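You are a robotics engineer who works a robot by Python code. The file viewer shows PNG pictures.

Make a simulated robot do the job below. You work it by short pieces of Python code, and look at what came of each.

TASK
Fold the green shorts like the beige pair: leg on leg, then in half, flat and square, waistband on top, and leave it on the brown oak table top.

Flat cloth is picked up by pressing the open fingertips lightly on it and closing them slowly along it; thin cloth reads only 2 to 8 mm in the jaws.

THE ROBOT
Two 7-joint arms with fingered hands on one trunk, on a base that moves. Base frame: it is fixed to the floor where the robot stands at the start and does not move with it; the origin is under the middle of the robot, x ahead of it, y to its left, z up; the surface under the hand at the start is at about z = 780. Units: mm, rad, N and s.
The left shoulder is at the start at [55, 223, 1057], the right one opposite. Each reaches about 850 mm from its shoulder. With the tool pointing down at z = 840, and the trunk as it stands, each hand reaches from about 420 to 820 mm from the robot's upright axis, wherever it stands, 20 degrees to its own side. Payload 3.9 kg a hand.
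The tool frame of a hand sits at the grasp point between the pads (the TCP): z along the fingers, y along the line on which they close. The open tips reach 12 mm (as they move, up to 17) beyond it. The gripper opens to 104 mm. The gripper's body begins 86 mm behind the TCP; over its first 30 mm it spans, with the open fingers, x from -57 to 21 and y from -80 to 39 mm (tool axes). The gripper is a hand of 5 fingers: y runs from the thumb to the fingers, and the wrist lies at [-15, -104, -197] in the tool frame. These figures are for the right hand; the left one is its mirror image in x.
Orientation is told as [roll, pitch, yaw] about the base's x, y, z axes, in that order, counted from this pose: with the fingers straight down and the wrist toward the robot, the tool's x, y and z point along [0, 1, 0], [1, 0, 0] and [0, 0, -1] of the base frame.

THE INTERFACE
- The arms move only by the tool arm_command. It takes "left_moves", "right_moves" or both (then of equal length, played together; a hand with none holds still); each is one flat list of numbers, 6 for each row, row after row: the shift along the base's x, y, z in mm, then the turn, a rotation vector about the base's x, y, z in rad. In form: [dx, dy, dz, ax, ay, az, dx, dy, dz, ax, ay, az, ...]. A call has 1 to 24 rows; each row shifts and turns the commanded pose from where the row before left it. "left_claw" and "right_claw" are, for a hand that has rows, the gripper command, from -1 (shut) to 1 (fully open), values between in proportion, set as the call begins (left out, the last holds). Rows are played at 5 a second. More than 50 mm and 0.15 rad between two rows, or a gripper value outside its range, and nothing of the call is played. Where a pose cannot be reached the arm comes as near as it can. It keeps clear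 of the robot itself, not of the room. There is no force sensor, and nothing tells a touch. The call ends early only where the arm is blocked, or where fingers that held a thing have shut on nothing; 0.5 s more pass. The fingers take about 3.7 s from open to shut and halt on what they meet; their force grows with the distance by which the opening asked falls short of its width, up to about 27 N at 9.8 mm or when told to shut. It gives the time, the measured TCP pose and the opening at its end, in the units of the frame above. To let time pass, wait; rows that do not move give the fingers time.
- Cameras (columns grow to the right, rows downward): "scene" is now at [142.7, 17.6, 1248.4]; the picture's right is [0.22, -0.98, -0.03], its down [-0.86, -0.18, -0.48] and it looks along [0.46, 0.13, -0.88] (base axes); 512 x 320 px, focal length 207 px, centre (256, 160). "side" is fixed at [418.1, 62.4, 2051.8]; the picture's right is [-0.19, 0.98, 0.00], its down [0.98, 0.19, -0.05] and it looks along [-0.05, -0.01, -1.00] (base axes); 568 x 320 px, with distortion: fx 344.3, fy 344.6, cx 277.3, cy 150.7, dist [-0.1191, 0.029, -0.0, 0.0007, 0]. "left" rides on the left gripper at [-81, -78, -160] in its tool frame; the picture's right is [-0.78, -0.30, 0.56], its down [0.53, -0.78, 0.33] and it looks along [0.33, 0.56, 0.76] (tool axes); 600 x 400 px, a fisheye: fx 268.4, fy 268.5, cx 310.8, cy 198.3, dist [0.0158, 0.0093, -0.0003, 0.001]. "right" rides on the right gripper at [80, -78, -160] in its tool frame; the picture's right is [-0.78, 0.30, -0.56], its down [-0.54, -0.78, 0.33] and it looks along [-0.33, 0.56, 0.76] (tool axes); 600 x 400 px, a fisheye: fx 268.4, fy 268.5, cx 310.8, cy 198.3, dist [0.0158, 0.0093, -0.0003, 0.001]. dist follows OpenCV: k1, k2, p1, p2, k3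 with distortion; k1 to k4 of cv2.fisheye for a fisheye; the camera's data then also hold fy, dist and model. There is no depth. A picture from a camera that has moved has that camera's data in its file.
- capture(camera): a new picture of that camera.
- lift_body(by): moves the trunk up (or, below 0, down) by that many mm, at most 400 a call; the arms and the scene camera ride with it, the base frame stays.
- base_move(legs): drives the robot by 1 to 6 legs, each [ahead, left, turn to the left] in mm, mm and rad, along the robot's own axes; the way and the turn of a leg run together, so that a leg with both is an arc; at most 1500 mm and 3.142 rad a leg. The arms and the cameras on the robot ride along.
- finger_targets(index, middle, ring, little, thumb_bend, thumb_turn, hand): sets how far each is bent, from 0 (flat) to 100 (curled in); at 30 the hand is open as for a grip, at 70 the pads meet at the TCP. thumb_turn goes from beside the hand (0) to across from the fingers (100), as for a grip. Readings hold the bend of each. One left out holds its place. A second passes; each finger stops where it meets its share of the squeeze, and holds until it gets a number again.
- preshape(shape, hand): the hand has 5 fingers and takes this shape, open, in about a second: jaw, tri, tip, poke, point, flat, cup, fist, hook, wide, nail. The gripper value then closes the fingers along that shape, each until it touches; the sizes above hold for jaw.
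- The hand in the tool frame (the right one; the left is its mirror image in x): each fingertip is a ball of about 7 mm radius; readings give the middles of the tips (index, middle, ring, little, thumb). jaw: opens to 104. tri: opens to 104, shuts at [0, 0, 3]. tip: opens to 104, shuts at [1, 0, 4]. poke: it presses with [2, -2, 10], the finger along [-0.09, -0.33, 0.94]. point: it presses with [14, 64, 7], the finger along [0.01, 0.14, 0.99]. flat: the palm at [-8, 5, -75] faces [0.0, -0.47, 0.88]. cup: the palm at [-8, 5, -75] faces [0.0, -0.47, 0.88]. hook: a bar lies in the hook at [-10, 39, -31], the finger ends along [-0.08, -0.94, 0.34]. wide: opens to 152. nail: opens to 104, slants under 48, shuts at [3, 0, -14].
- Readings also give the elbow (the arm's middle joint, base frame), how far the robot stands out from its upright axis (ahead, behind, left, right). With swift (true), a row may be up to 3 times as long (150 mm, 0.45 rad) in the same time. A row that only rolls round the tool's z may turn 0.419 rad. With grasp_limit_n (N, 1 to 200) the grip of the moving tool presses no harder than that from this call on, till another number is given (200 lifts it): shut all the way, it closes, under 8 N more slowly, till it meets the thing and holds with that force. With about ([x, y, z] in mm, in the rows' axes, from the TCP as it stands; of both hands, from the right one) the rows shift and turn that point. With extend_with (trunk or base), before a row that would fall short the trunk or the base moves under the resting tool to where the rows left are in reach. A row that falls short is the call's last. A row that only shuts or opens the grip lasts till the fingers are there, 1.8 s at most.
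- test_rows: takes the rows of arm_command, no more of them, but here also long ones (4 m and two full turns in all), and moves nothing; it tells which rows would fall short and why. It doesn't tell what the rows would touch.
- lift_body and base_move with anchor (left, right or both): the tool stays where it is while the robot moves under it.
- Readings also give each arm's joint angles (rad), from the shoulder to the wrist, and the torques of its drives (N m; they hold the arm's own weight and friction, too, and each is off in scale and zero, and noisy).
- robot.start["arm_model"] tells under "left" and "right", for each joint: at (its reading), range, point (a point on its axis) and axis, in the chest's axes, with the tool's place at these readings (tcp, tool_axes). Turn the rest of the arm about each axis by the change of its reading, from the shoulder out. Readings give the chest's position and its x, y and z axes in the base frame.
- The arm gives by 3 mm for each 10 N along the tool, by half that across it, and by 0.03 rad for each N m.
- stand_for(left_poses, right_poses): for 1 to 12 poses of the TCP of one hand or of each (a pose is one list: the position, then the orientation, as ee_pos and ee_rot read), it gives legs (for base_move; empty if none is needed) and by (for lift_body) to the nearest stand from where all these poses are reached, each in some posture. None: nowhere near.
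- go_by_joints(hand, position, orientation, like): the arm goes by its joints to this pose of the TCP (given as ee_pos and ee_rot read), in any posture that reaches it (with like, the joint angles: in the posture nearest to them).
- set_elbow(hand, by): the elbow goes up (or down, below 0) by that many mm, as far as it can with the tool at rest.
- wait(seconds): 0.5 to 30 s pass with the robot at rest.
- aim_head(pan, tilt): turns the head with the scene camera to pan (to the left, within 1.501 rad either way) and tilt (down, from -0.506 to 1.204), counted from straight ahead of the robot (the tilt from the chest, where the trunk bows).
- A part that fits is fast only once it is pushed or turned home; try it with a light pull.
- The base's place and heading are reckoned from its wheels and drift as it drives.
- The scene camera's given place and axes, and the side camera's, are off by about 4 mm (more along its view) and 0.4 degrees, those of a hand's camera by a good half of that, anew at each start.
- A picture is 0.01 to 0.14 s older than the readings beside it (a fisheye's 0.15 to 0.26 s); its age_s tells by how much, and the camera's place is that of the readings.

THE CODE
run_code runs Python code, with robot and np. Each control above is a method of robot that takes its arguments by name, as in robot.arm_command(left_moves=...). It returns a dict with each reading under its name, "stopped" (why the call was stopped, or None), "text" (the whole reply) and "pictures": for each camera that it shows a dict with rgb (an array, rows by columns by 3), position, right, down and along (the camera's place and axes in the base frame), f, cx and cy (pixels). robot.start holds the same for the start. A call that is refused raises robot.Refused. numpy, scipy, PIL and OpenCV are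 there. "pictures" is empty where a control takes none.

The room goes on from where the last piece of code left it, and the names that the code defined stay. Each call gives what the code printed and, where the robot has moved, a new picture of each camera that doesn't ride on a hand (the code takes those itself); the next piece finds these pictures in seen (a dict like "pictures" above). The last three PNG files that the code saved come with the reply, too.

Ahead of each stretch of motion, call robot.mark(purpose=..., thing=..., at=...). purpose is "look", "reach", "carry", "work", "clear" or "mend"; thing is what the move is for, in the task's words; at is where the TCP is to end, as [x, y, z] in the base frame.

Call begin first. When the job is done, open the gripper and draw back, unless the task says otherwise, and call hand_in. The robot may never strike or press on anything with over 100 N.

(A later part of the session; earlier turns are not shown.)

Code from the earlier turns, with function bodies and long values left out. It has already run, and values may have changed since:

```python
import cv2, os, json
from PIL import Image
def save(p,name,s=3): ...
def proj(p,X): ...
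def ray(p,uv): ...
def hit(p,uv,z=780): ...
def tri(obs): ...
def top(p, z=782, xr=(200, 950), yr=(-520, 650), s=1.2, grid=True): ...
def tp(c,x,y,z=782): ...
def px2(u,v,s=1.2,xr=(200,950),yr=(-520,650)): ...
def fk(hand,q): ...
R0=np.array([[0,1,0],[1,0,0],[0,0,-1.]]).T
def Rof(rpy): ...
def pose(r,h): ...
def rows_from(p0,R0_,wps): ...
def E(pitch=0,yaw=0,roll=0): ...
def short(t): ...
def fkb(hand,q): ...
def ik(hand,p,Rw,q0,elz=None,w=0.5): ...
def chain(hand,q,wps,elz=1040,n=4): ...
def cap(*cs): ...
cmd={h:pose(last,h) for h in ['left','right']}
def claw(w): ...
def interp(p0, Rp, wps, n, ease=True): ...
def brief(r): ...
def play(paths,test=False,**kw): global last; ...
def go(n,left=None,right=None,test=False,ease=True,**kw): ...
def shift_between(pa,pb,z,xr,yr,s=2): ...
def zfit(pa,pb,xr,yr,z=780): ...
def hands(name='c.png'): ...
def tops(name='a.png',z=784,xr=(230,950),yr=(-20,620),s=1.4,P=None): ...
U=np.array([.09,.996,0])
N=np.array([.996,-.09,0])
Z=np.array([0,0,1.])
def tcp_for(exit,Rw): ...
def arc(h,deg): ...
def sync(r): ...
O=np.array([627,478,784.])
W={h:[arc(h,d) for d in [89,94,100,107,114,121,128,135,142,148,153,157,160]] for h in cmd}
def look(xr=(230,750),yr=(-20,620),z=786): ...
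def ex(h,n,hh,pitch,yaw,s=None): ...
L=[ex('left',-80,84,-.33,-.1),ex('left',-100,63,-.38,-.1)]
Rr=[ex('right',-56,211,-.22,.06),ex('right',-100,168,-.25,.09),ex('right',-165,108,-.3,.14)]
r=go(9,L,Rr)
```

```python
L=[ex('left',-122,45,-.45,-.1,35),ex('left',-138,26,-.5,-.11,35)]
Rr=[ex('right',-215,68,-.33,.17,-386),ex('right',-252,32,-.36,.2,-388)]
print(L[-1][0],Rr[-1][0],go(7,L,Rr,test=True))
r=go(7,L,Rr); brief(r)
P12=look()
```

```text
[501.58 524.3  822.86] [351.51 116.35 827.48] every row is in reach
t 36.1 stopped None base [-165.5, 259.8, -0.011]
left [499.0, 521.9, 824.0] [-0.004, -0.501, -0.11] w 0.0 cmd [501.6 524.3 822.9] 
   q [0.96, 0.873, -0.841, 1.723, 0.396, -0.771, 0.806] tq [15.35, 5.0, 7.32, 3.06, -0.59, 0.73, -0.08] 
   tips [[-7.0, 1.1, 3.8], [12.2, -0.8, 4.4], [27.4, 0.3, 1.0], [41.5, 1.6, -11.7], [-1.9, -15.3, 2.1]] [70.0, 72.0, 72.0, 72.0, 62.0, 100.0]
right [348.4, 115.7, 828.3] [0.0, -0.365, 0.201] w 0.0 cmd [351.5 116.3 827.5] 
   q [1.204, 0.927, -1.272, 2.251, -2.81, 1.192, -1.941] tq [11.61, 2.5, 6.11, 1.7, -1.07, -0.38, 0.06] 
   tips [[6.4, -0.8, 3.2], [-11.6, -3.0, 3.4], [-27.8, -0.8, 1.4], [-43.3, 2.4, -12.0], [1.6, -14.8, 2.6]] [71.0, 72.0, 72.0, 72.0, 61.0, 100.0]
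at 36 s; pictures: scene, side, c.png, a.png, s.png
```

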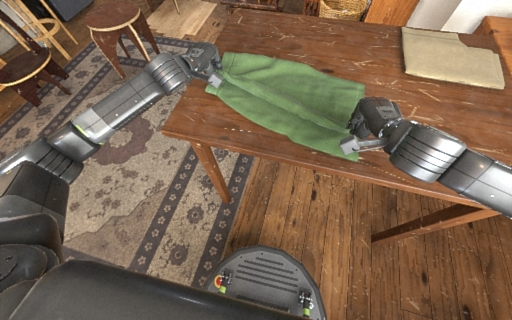

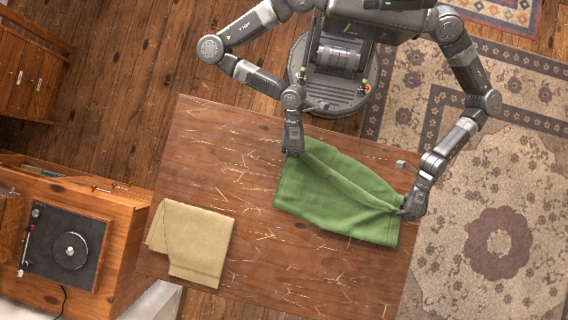

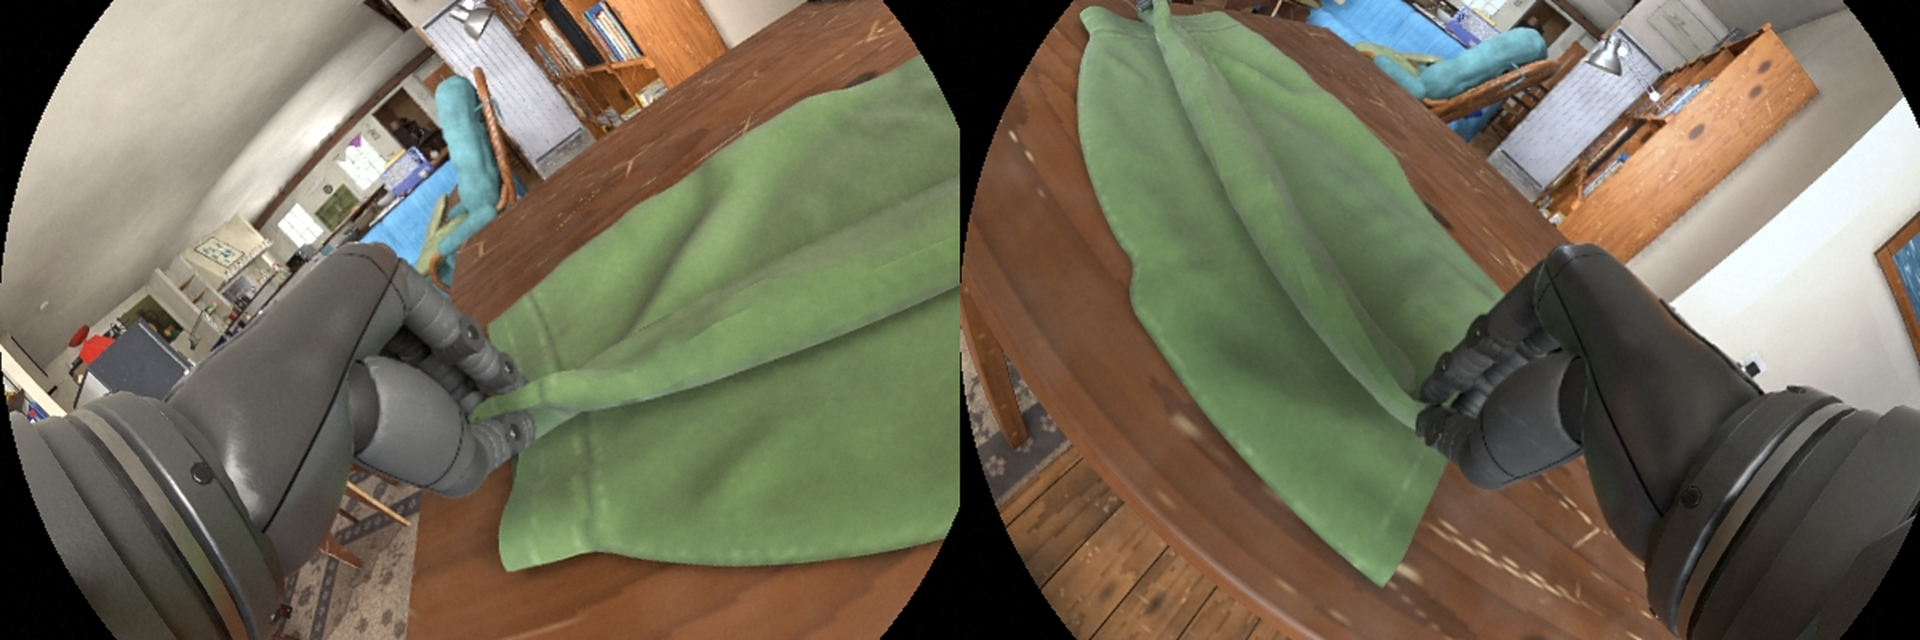

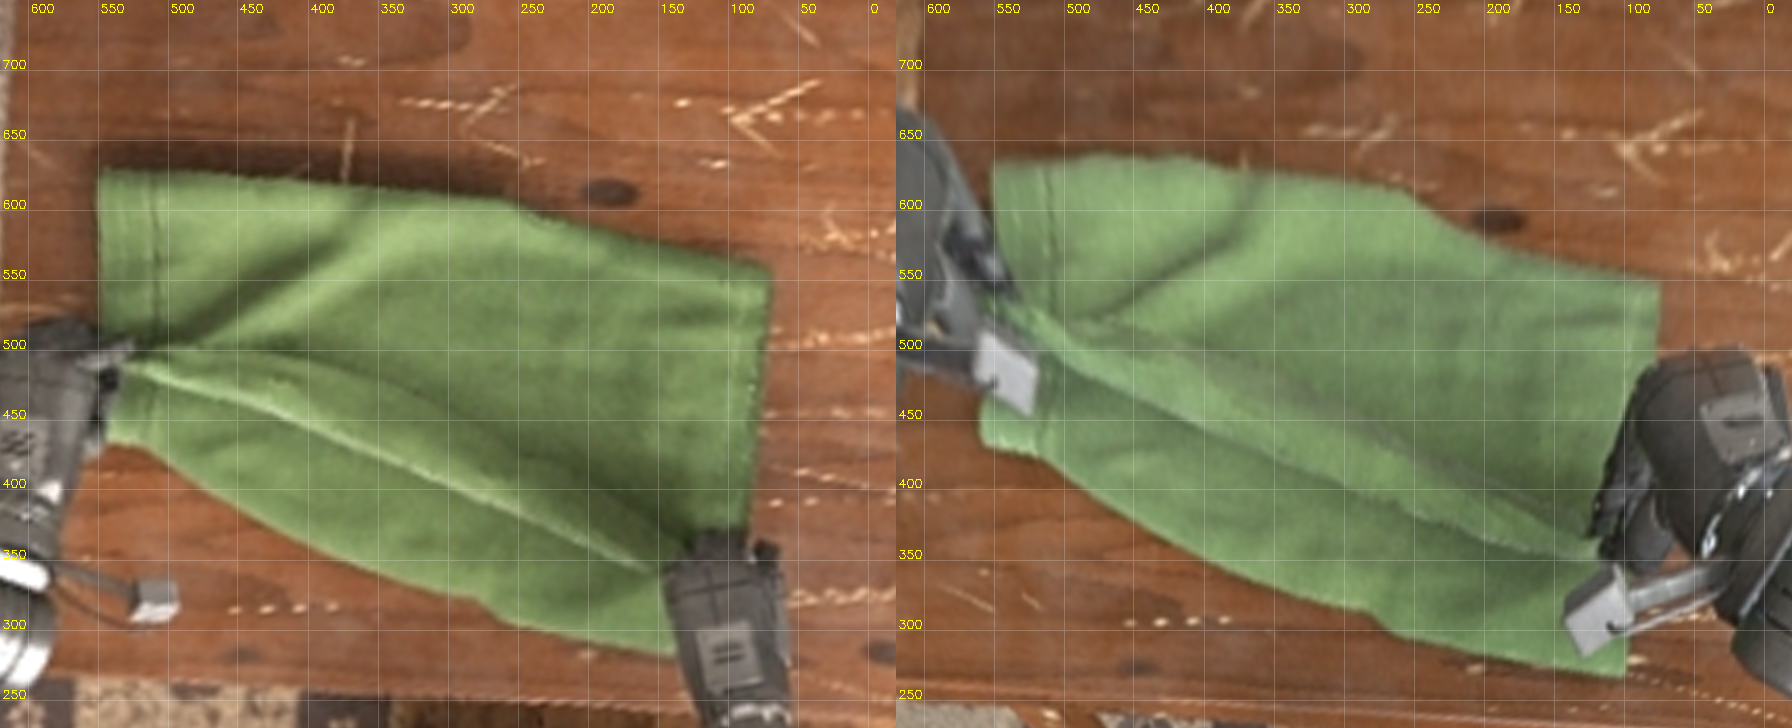

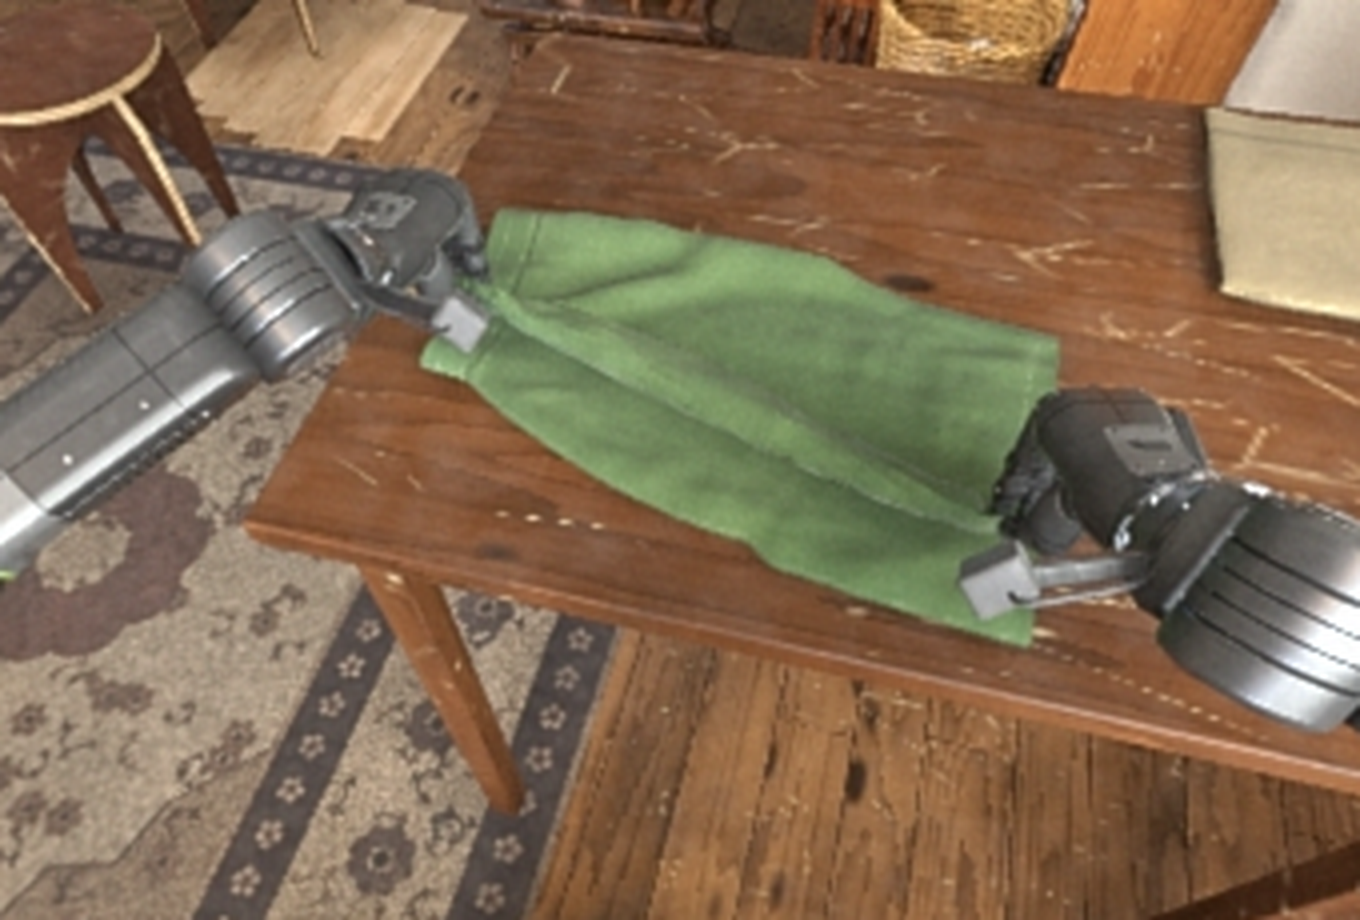

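```python
L=[ex('left',-145,19,-.42,-.11,35)]
Rr=[ex('right',-258,19,-.33,.2,-388)]
r=go(3,L,Rr); 
robot.mark(purpose="clear",thing="green shorts",at=[float(v) for v in Rr[-1][0].round()])
L=[(cmd['left'][0]+np.array([-10,1,0]),E(-.3,-.11))]; Rr=[(cmd['right'][0]+np.array([-10,0,0]),E(-.25,.2))]
r=go(8,L,Rr,left_claw=claw(48),right_claw=claw(48)); brief(r)
P13=look()
```

```text
t 39.1 stopped None base [-165.5, 259.8, -0.011]
left [483.2, 523.9, 816.2] [0.0, -0.302, -0.11] w 48.3 cmd [485.6 525.8 815.1] 
   q [1.066, 0.873, -0.894, 1.698, 0.632, -0.949, 0.679] tq [15.69, 3.97, 7.02, 3.12, -0.43, 0.76, -0.1] 
   tips [[-6.1, 31.1, 4.5], [11.1, 30.3, 3.6], [27.2, 31.2, 0.6], [43.0, 34.1, -12.0], [0.3, -31.9, 3.2]] [51.0, 51.0, 52.0, 51.0, 52.0, 100.0]
right [333.7, 115.9, 815.1] [-0.002, -0.251, 0.199] w 47.2 cmd [335.9 117.  814.2] 
   q [1.229, 0.911, -1.281, 2.246, -2.686, 1.25, -1.976] tq [12.19, 1.27, 6.31, 1.16, -1.02, -0.34, 0.02] 
   tips [[5.2, 30.8, 4.1], [-11.6, 31.1, 4.9], [-27.9, 31.8, 0.8], [-43.0, 33.6, -12.0], [0.2, -31.5, 2.8]] [52.0, 52.0, 51.0, 51.0, 52.0, 100.0]
at 39 s; pictures: scene, side, c.png, a.png, s.png
```

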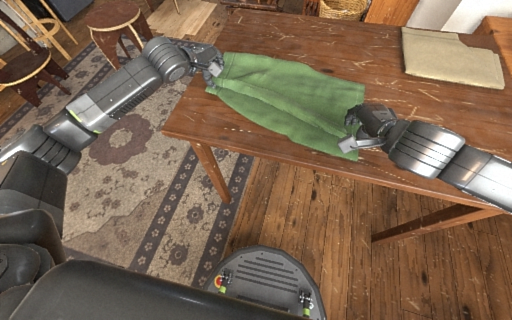

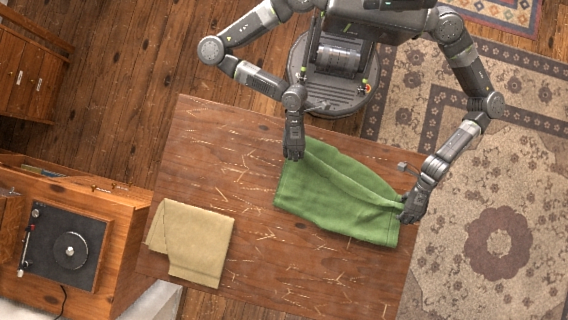

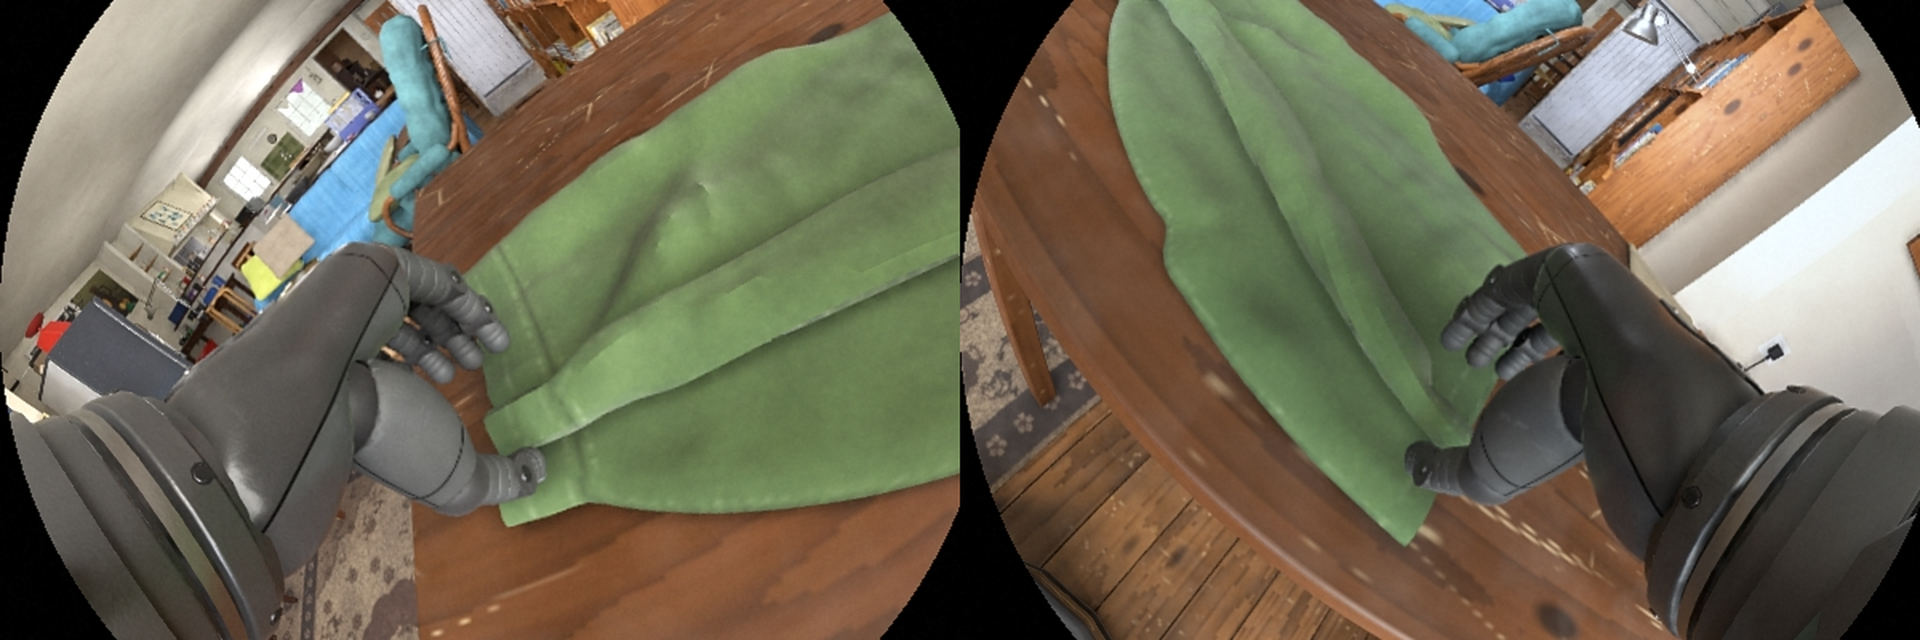

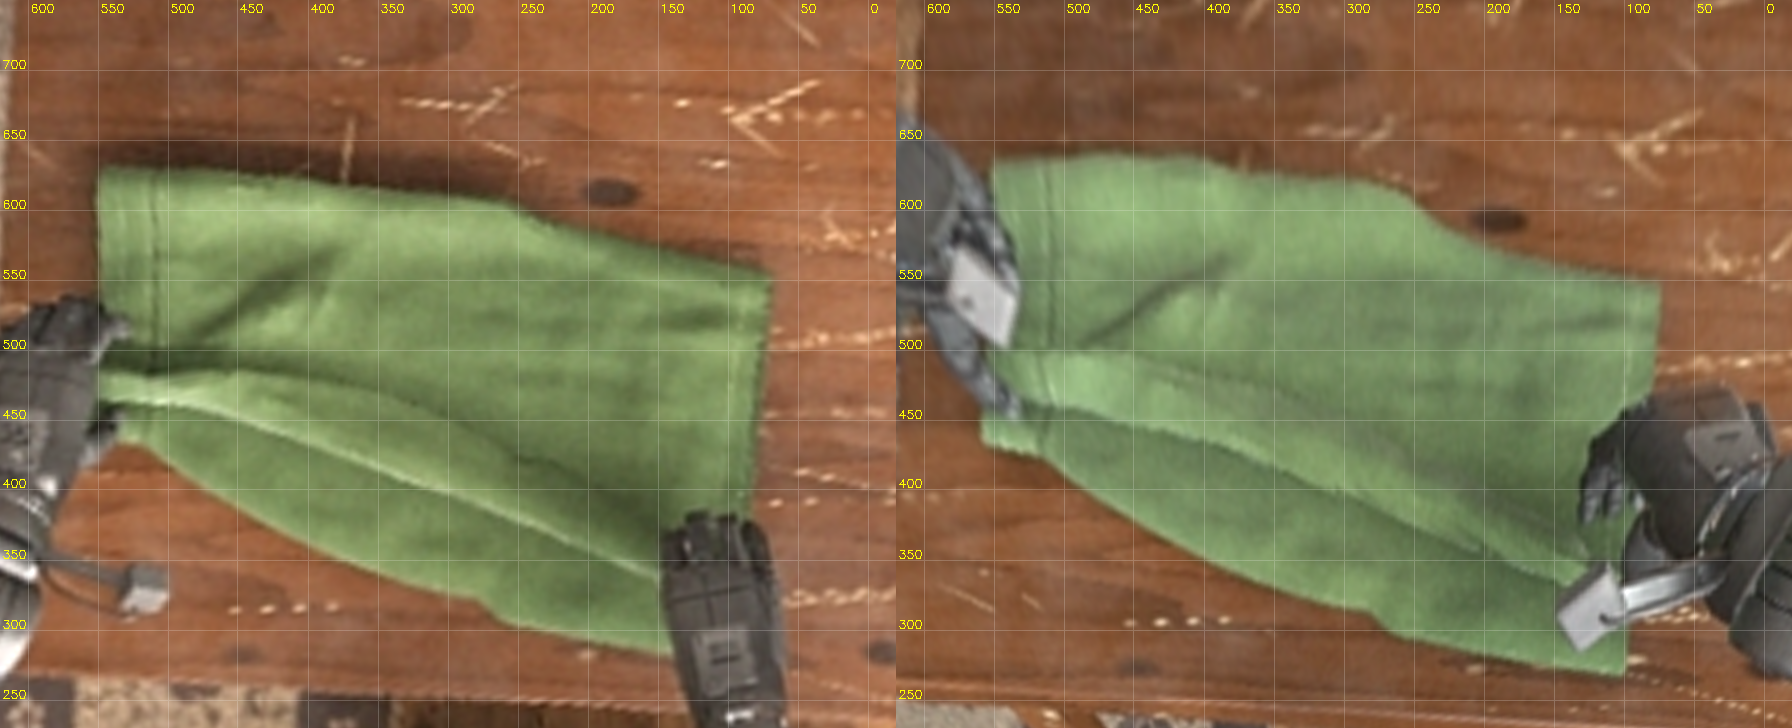

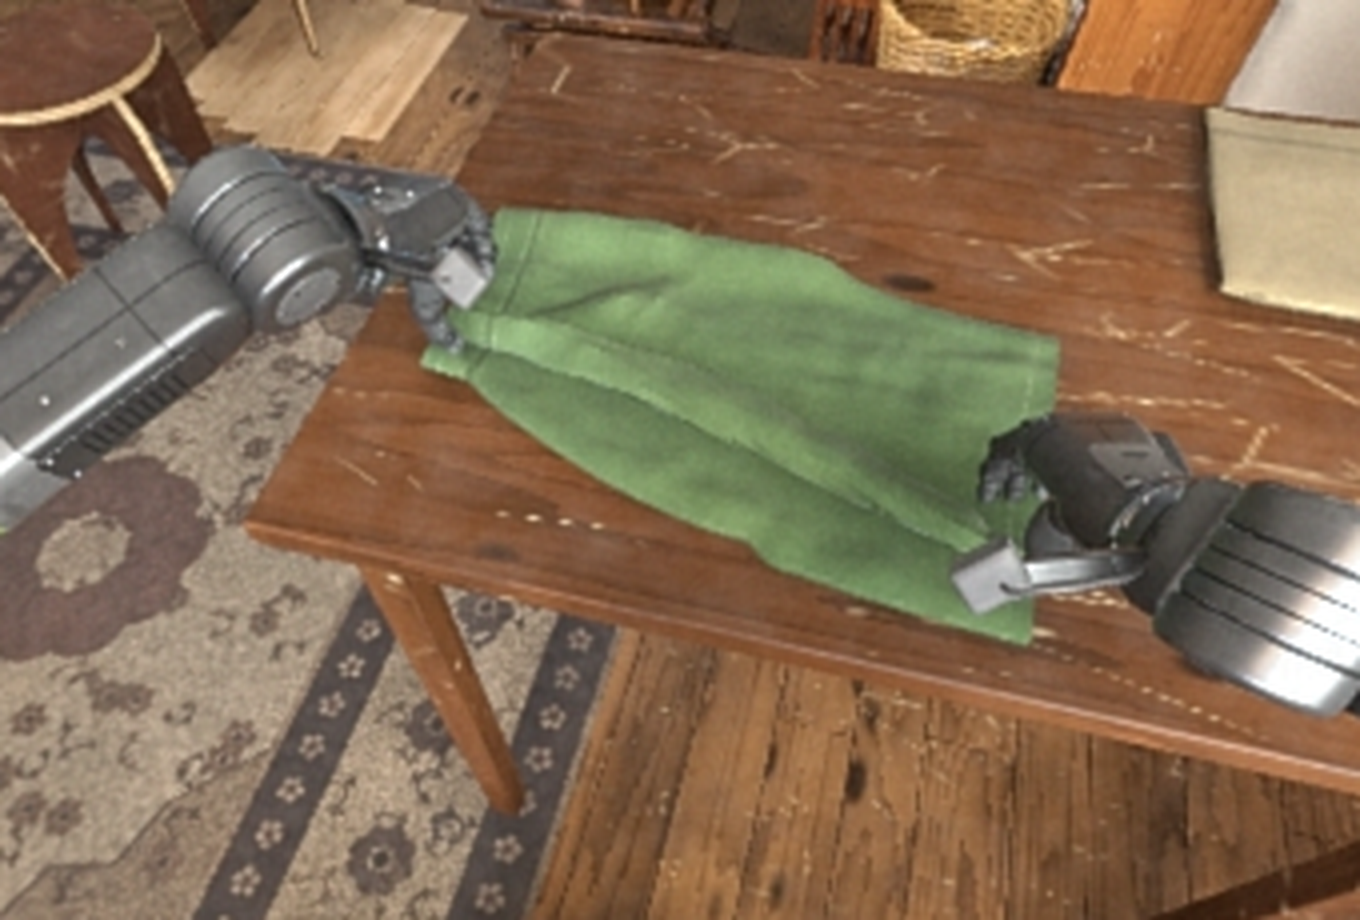

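```python
def enh(a,s,g=1.0):
    a=np.asarray(Image.fromarray(a).resize((int(a.shape[1]*s),int(a.shape[0]*s)),Image.LANCZOS)).astype(np.float32)
    lab=cv2.cvtColor(a.astype(np.uint8),cv2.COLOR_RGB2LAB); lab[...,0]=cv2.createCLAHE(2.5,(4,4)).apply(lab[...,0]); return cv2.cvtColor(lab,cv2.COLOR_LAB2RGB)
Image.fromarray(enh(P13['right']['rgb'][0:350,60:380],3.4)).save('a.png')
Image.fromarray(enh(P13['left']['rgb'][60:350,270:600],3.6)).save('b.png')
Image.fromarray(enh(top(P13['side'],800,(250,660),(40,600),2.4,False),1)).save('c.png')
```

```text
at 39 s; pictures: a.png, b.png, c.png
```

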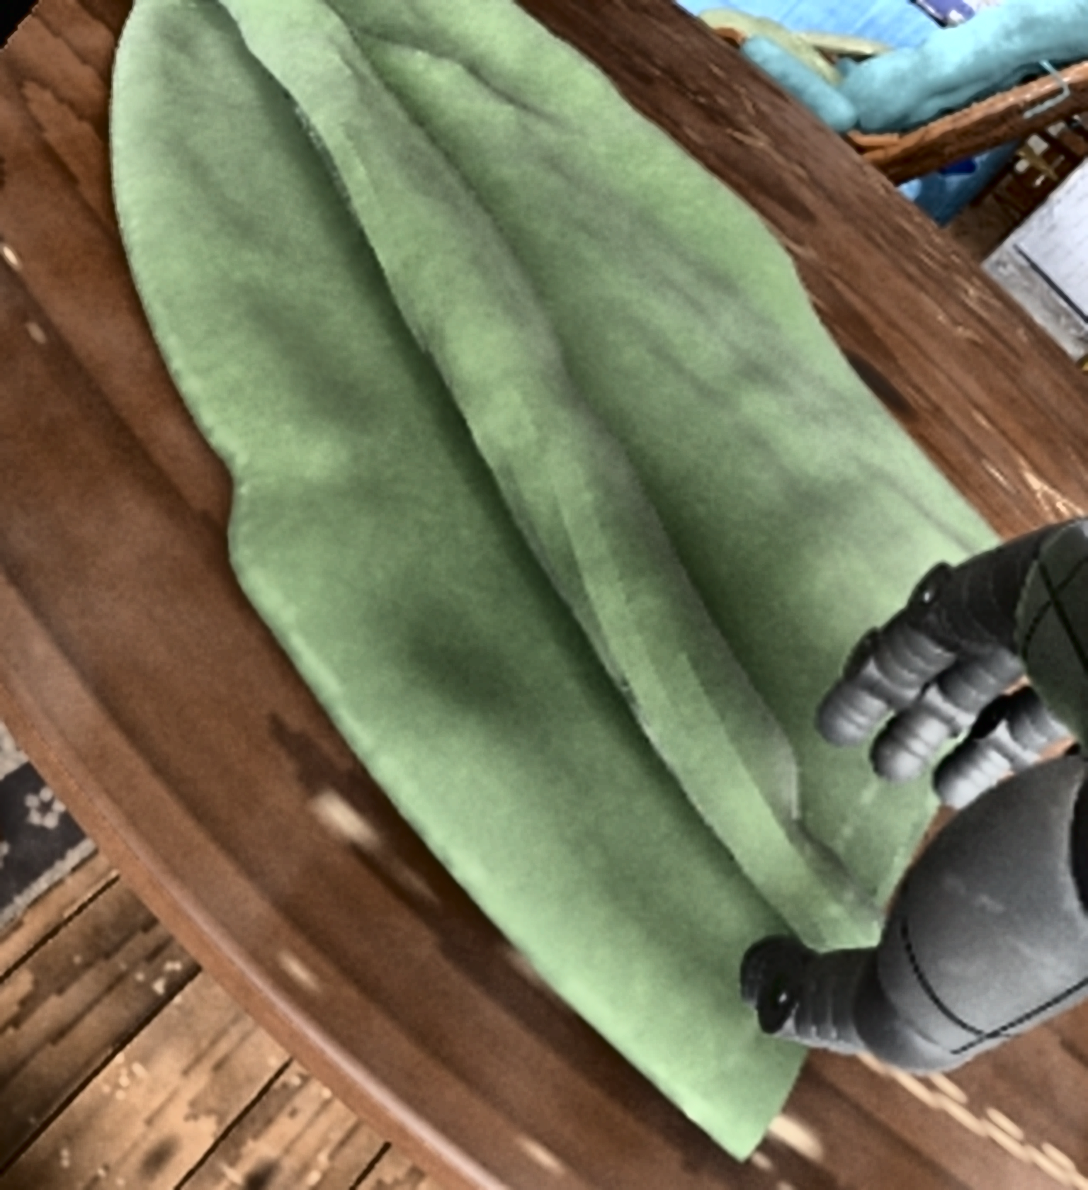

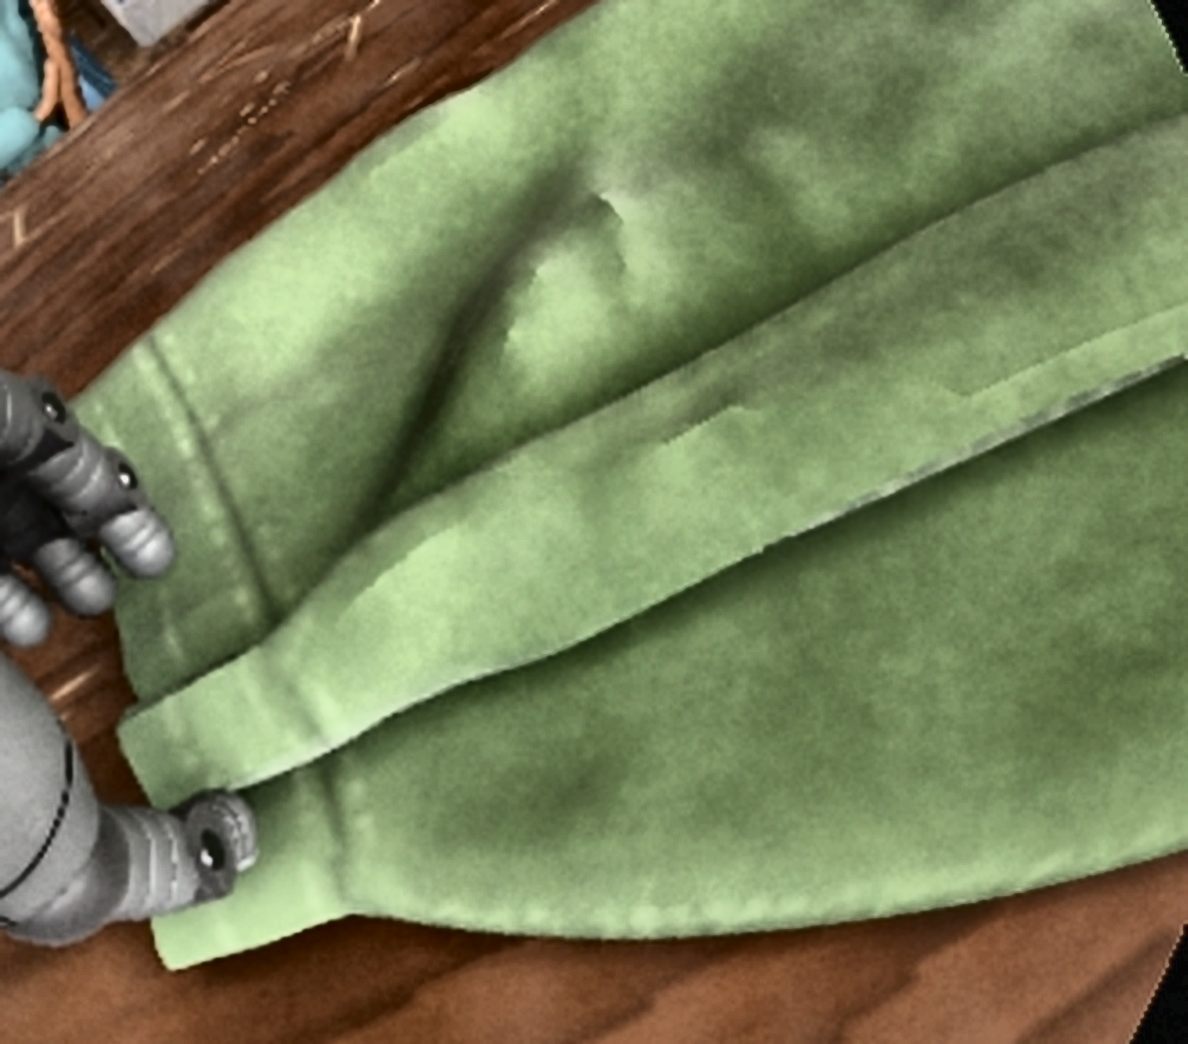

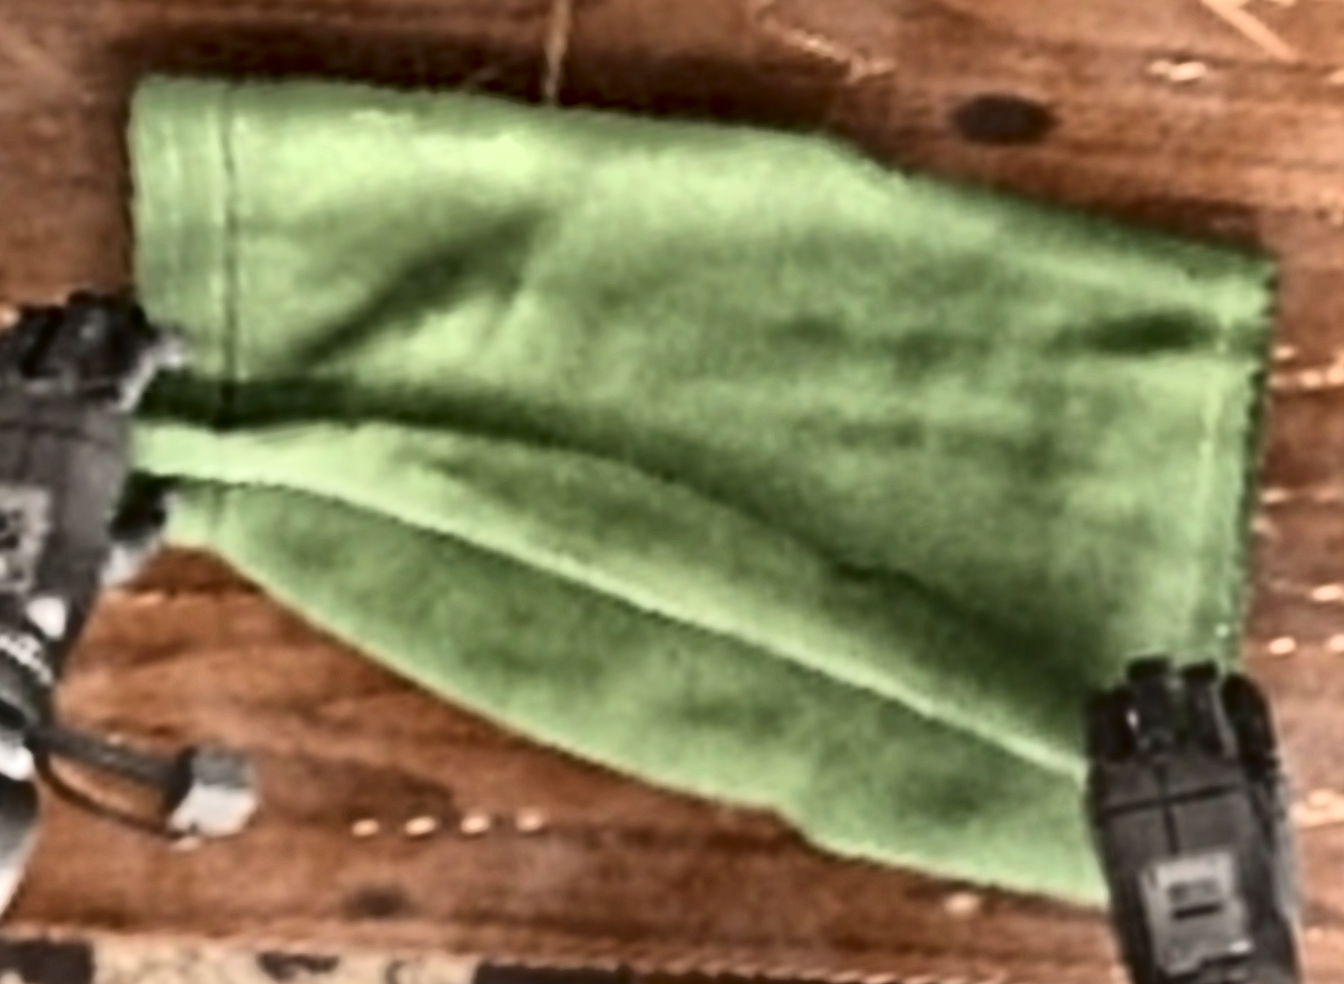

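```python
def ftip(h,p,pitch,yaw,half=49):
    Rw=E(pitch,yaw); return np.array(p,float)-(Rw.as_matrix()@R0)@np.array([3 if h=='left' else -3,half,4.]),Rw
L1=[ftip('left',(524,480,816),0,-.2),ftip('left',(508,428,802),.13,-.3)]
R1=[ftip('right',(412,160,816),-.03,-.02),ftip('right',(433,200,801),.13,-.27)]
L2=[ftip('left',(445,447,800.5),.13,-.3),ftip('left',(398,461,804),.13,-.3),ftip('left',(385,465,825),.1,-.3)]
R2=[ftip('right',(362,218,800),.13,-.27),ftip('right',(305,233,804),.13,-.27),ftip('right',(294,236,825),.1,-.27)]
print(play({'left':L1+L2,'right':R1+R2},test=True)); print(L1[-1][0],R1[-1][0],L2[-1][0],R2[-1][0])
robot.mark(purpose="work",thing="green shorts",at=[float(v) for v in R2[-1][0].round()])
r=go(8,L1,R1,left_claw=claw(84),right_claw=claw(84)); brief(r)
P14=look()
```

```text
every row is in reach
[461.19 439.34 812.32] [387.47 215.71 811.32] [337.92 476.42 833.87] [248.2  251.79 833.87]
t 41.1 stopped None base [-165.5, 259.8, -0.011]
left [458.2, 437.9, 814.0] [0.0, 0.129, -0.3] w 84.2 cmd [461.2 439.3 812.3] 
   q [1.319, 0.614, -1.021, 1.477, 0.986, -1.351, 0.424] tq [17.58, 1.69, 7.22, 3.36, -0.34, 0.65, 0.03] 
   tips [[-6.4, 48.6, 3.9], [10.4, 49.1, 3.7], [27.0, 50.1, 0.2], [43.9, 49.5, -14.8], [-0.3, -50.2, 2.9]] [38.0, 38.0, 38.0, 38.0, 37.0, 98.0]
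right [384.8, 215.3, 812.1] [0.0, 0.133, -0.27] w 85.7 cmd [387.5 215.7 811.3] 
   q [1.424, 0.339, -1.283, 1.667, -2.367, 1.721, -1.716] tq [16.51, -1.04, 6.2, 1.52, -0.9, -0.06, 0.11] 
   tips [[6.7, 49.3, 3.3], [-11.5, 49.7, 4.2], [-27.5, 48.3, 0.2], [-41.7, 47.9, -15.2], [0.6, -49.4, 2.4]] [38.0, 37.0, 38.0, 40.0, 37.0, 98.0]
at 41 s; pictures: scene, side, c.png, a.png, s.png
```

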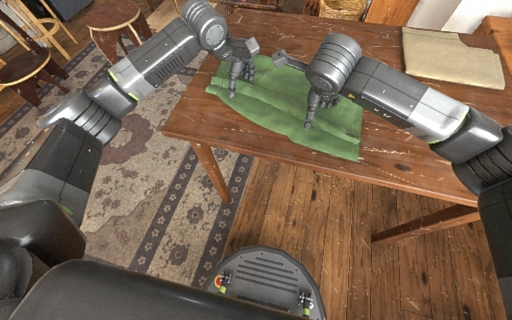

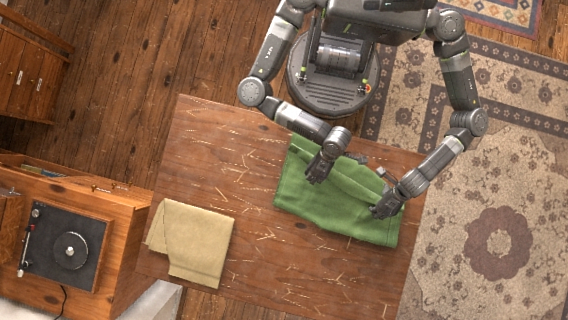

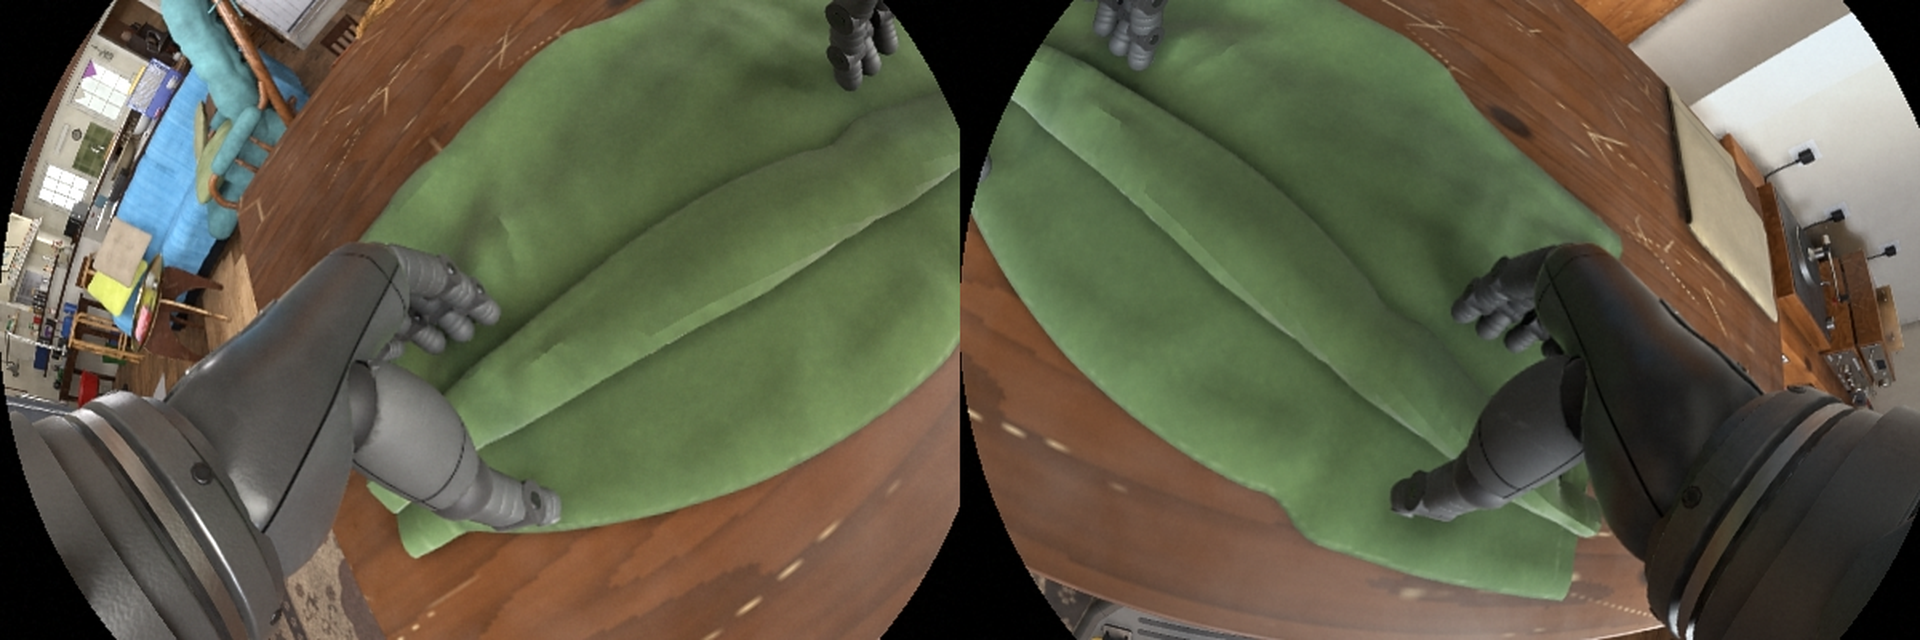

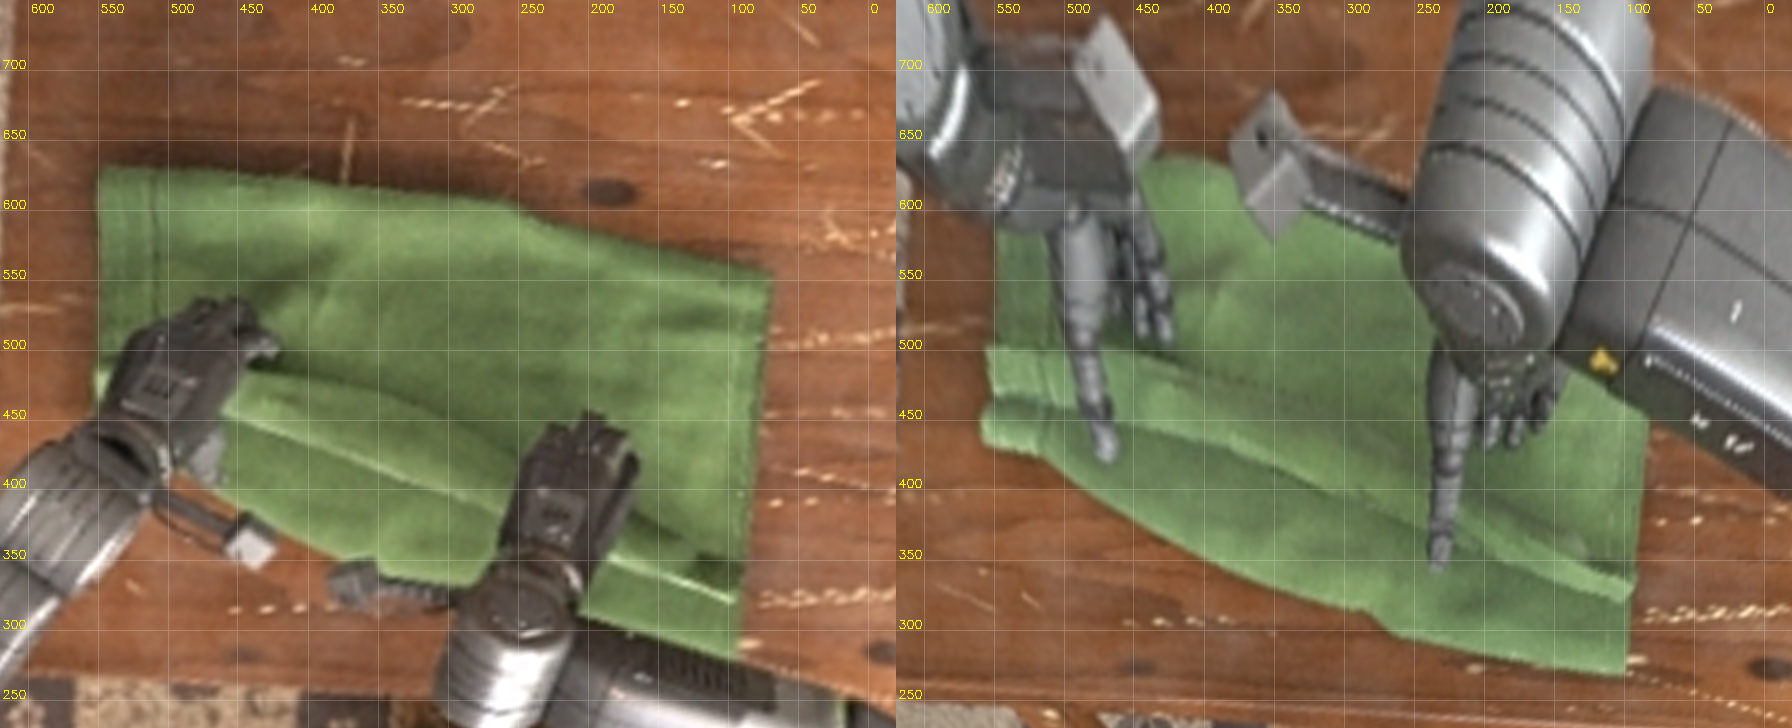

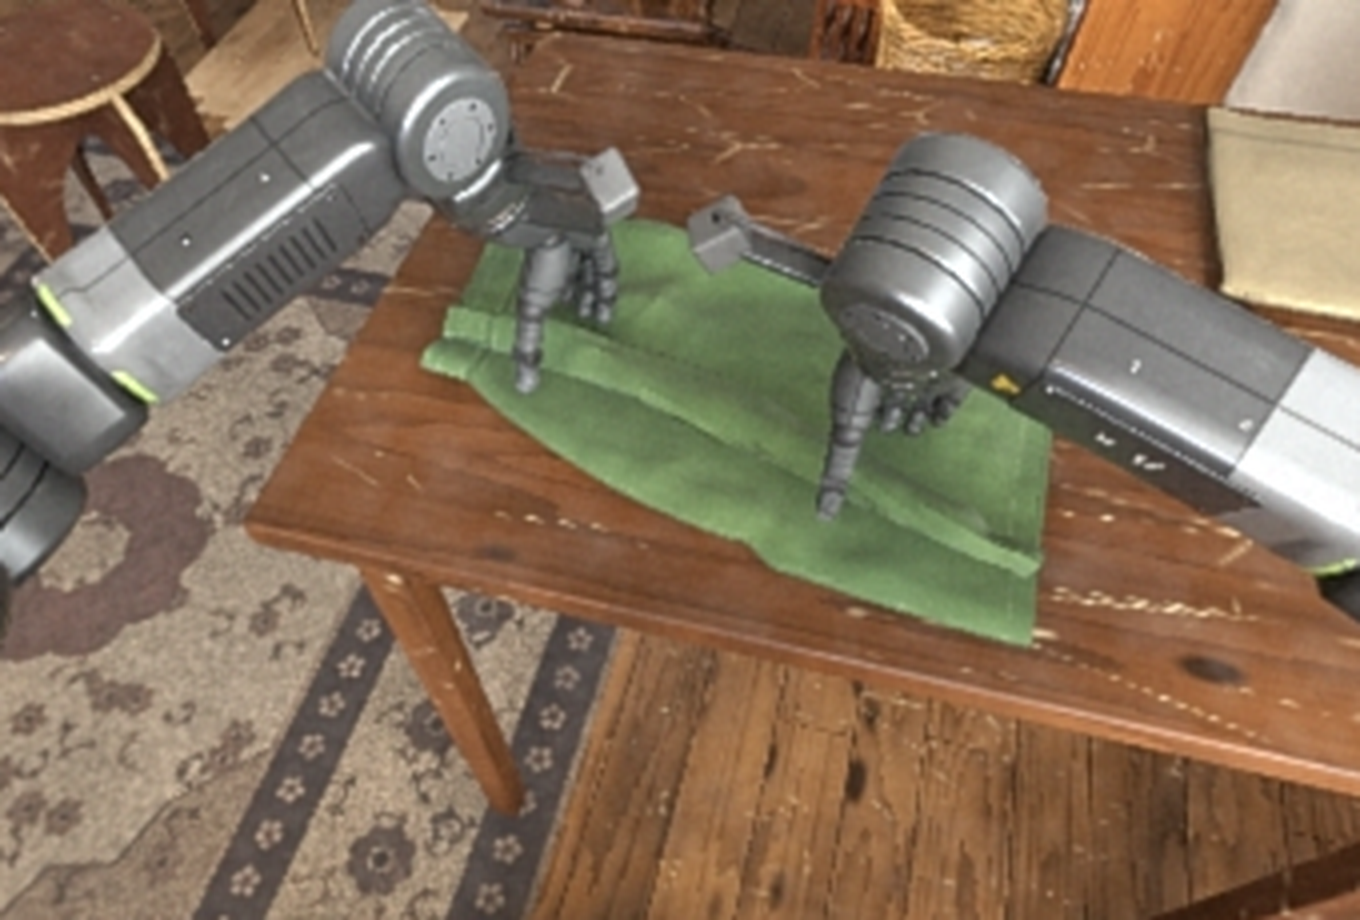

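```python
print('notch',tri([(P14['left'],np.array([830,148])/1.6),(P14['right'],np.array([425,302])/1.6)]))
print('wrinkle',tri([(P14['left'],np.array([503,218])/1.6),(P14['right'],np.array([278,42])/1.6)]))
for nm,xr,yr in [('lower leg',(330,400),(240,330)),('top leg',(480,560),(270,370)),('flap',(400,480),(270,370))]:
    sc_=[]
    for z in range(776,815,2):
        A=[cv2.cvtColor(top(P14[c],z,xr,yr,2,False),cv2.COLOR_RGB2GRAY).astype(np.float32) for c in ('left','right')]
        A=[cv2.GaussianBlur(a,(0,0),2)-cv2.GaussianBlur(a,(0,0),8) for a in A]
        sc_.append((round(float(np.corrcoef(A[0].ravel(),A[1].ravel())[0,1]),2),z))
    print(nm,sorted(sc_)[::-1][:4])
Image.fromarray(np.hstack([enh(top(P14[c],790,(300,620),(170,480),2.8),1) for c in ['left','right']])).save('a.png')
```

```text
notch (array([419.59, 252.51, 803.26]), [array([-1.1, -2. ]), array([-1.5,  1.7])])
wrinkle (array([548.79, 377.51, 787.66]), [array([-0.8, -1.2]), array([-1. ,  1.1])])
lower leg [(0.04, 814), (0.04, 800), (0.03, 804), (0.03, 802)]
top leg [(0.6, 788), (0.57, 790), (0.57, 786), (0.57, 782)]
flap [(0.34, 814), (0.33, 812), (0.33, 810), (0.32, 808)]
at 41 s; pictures: a.png
```

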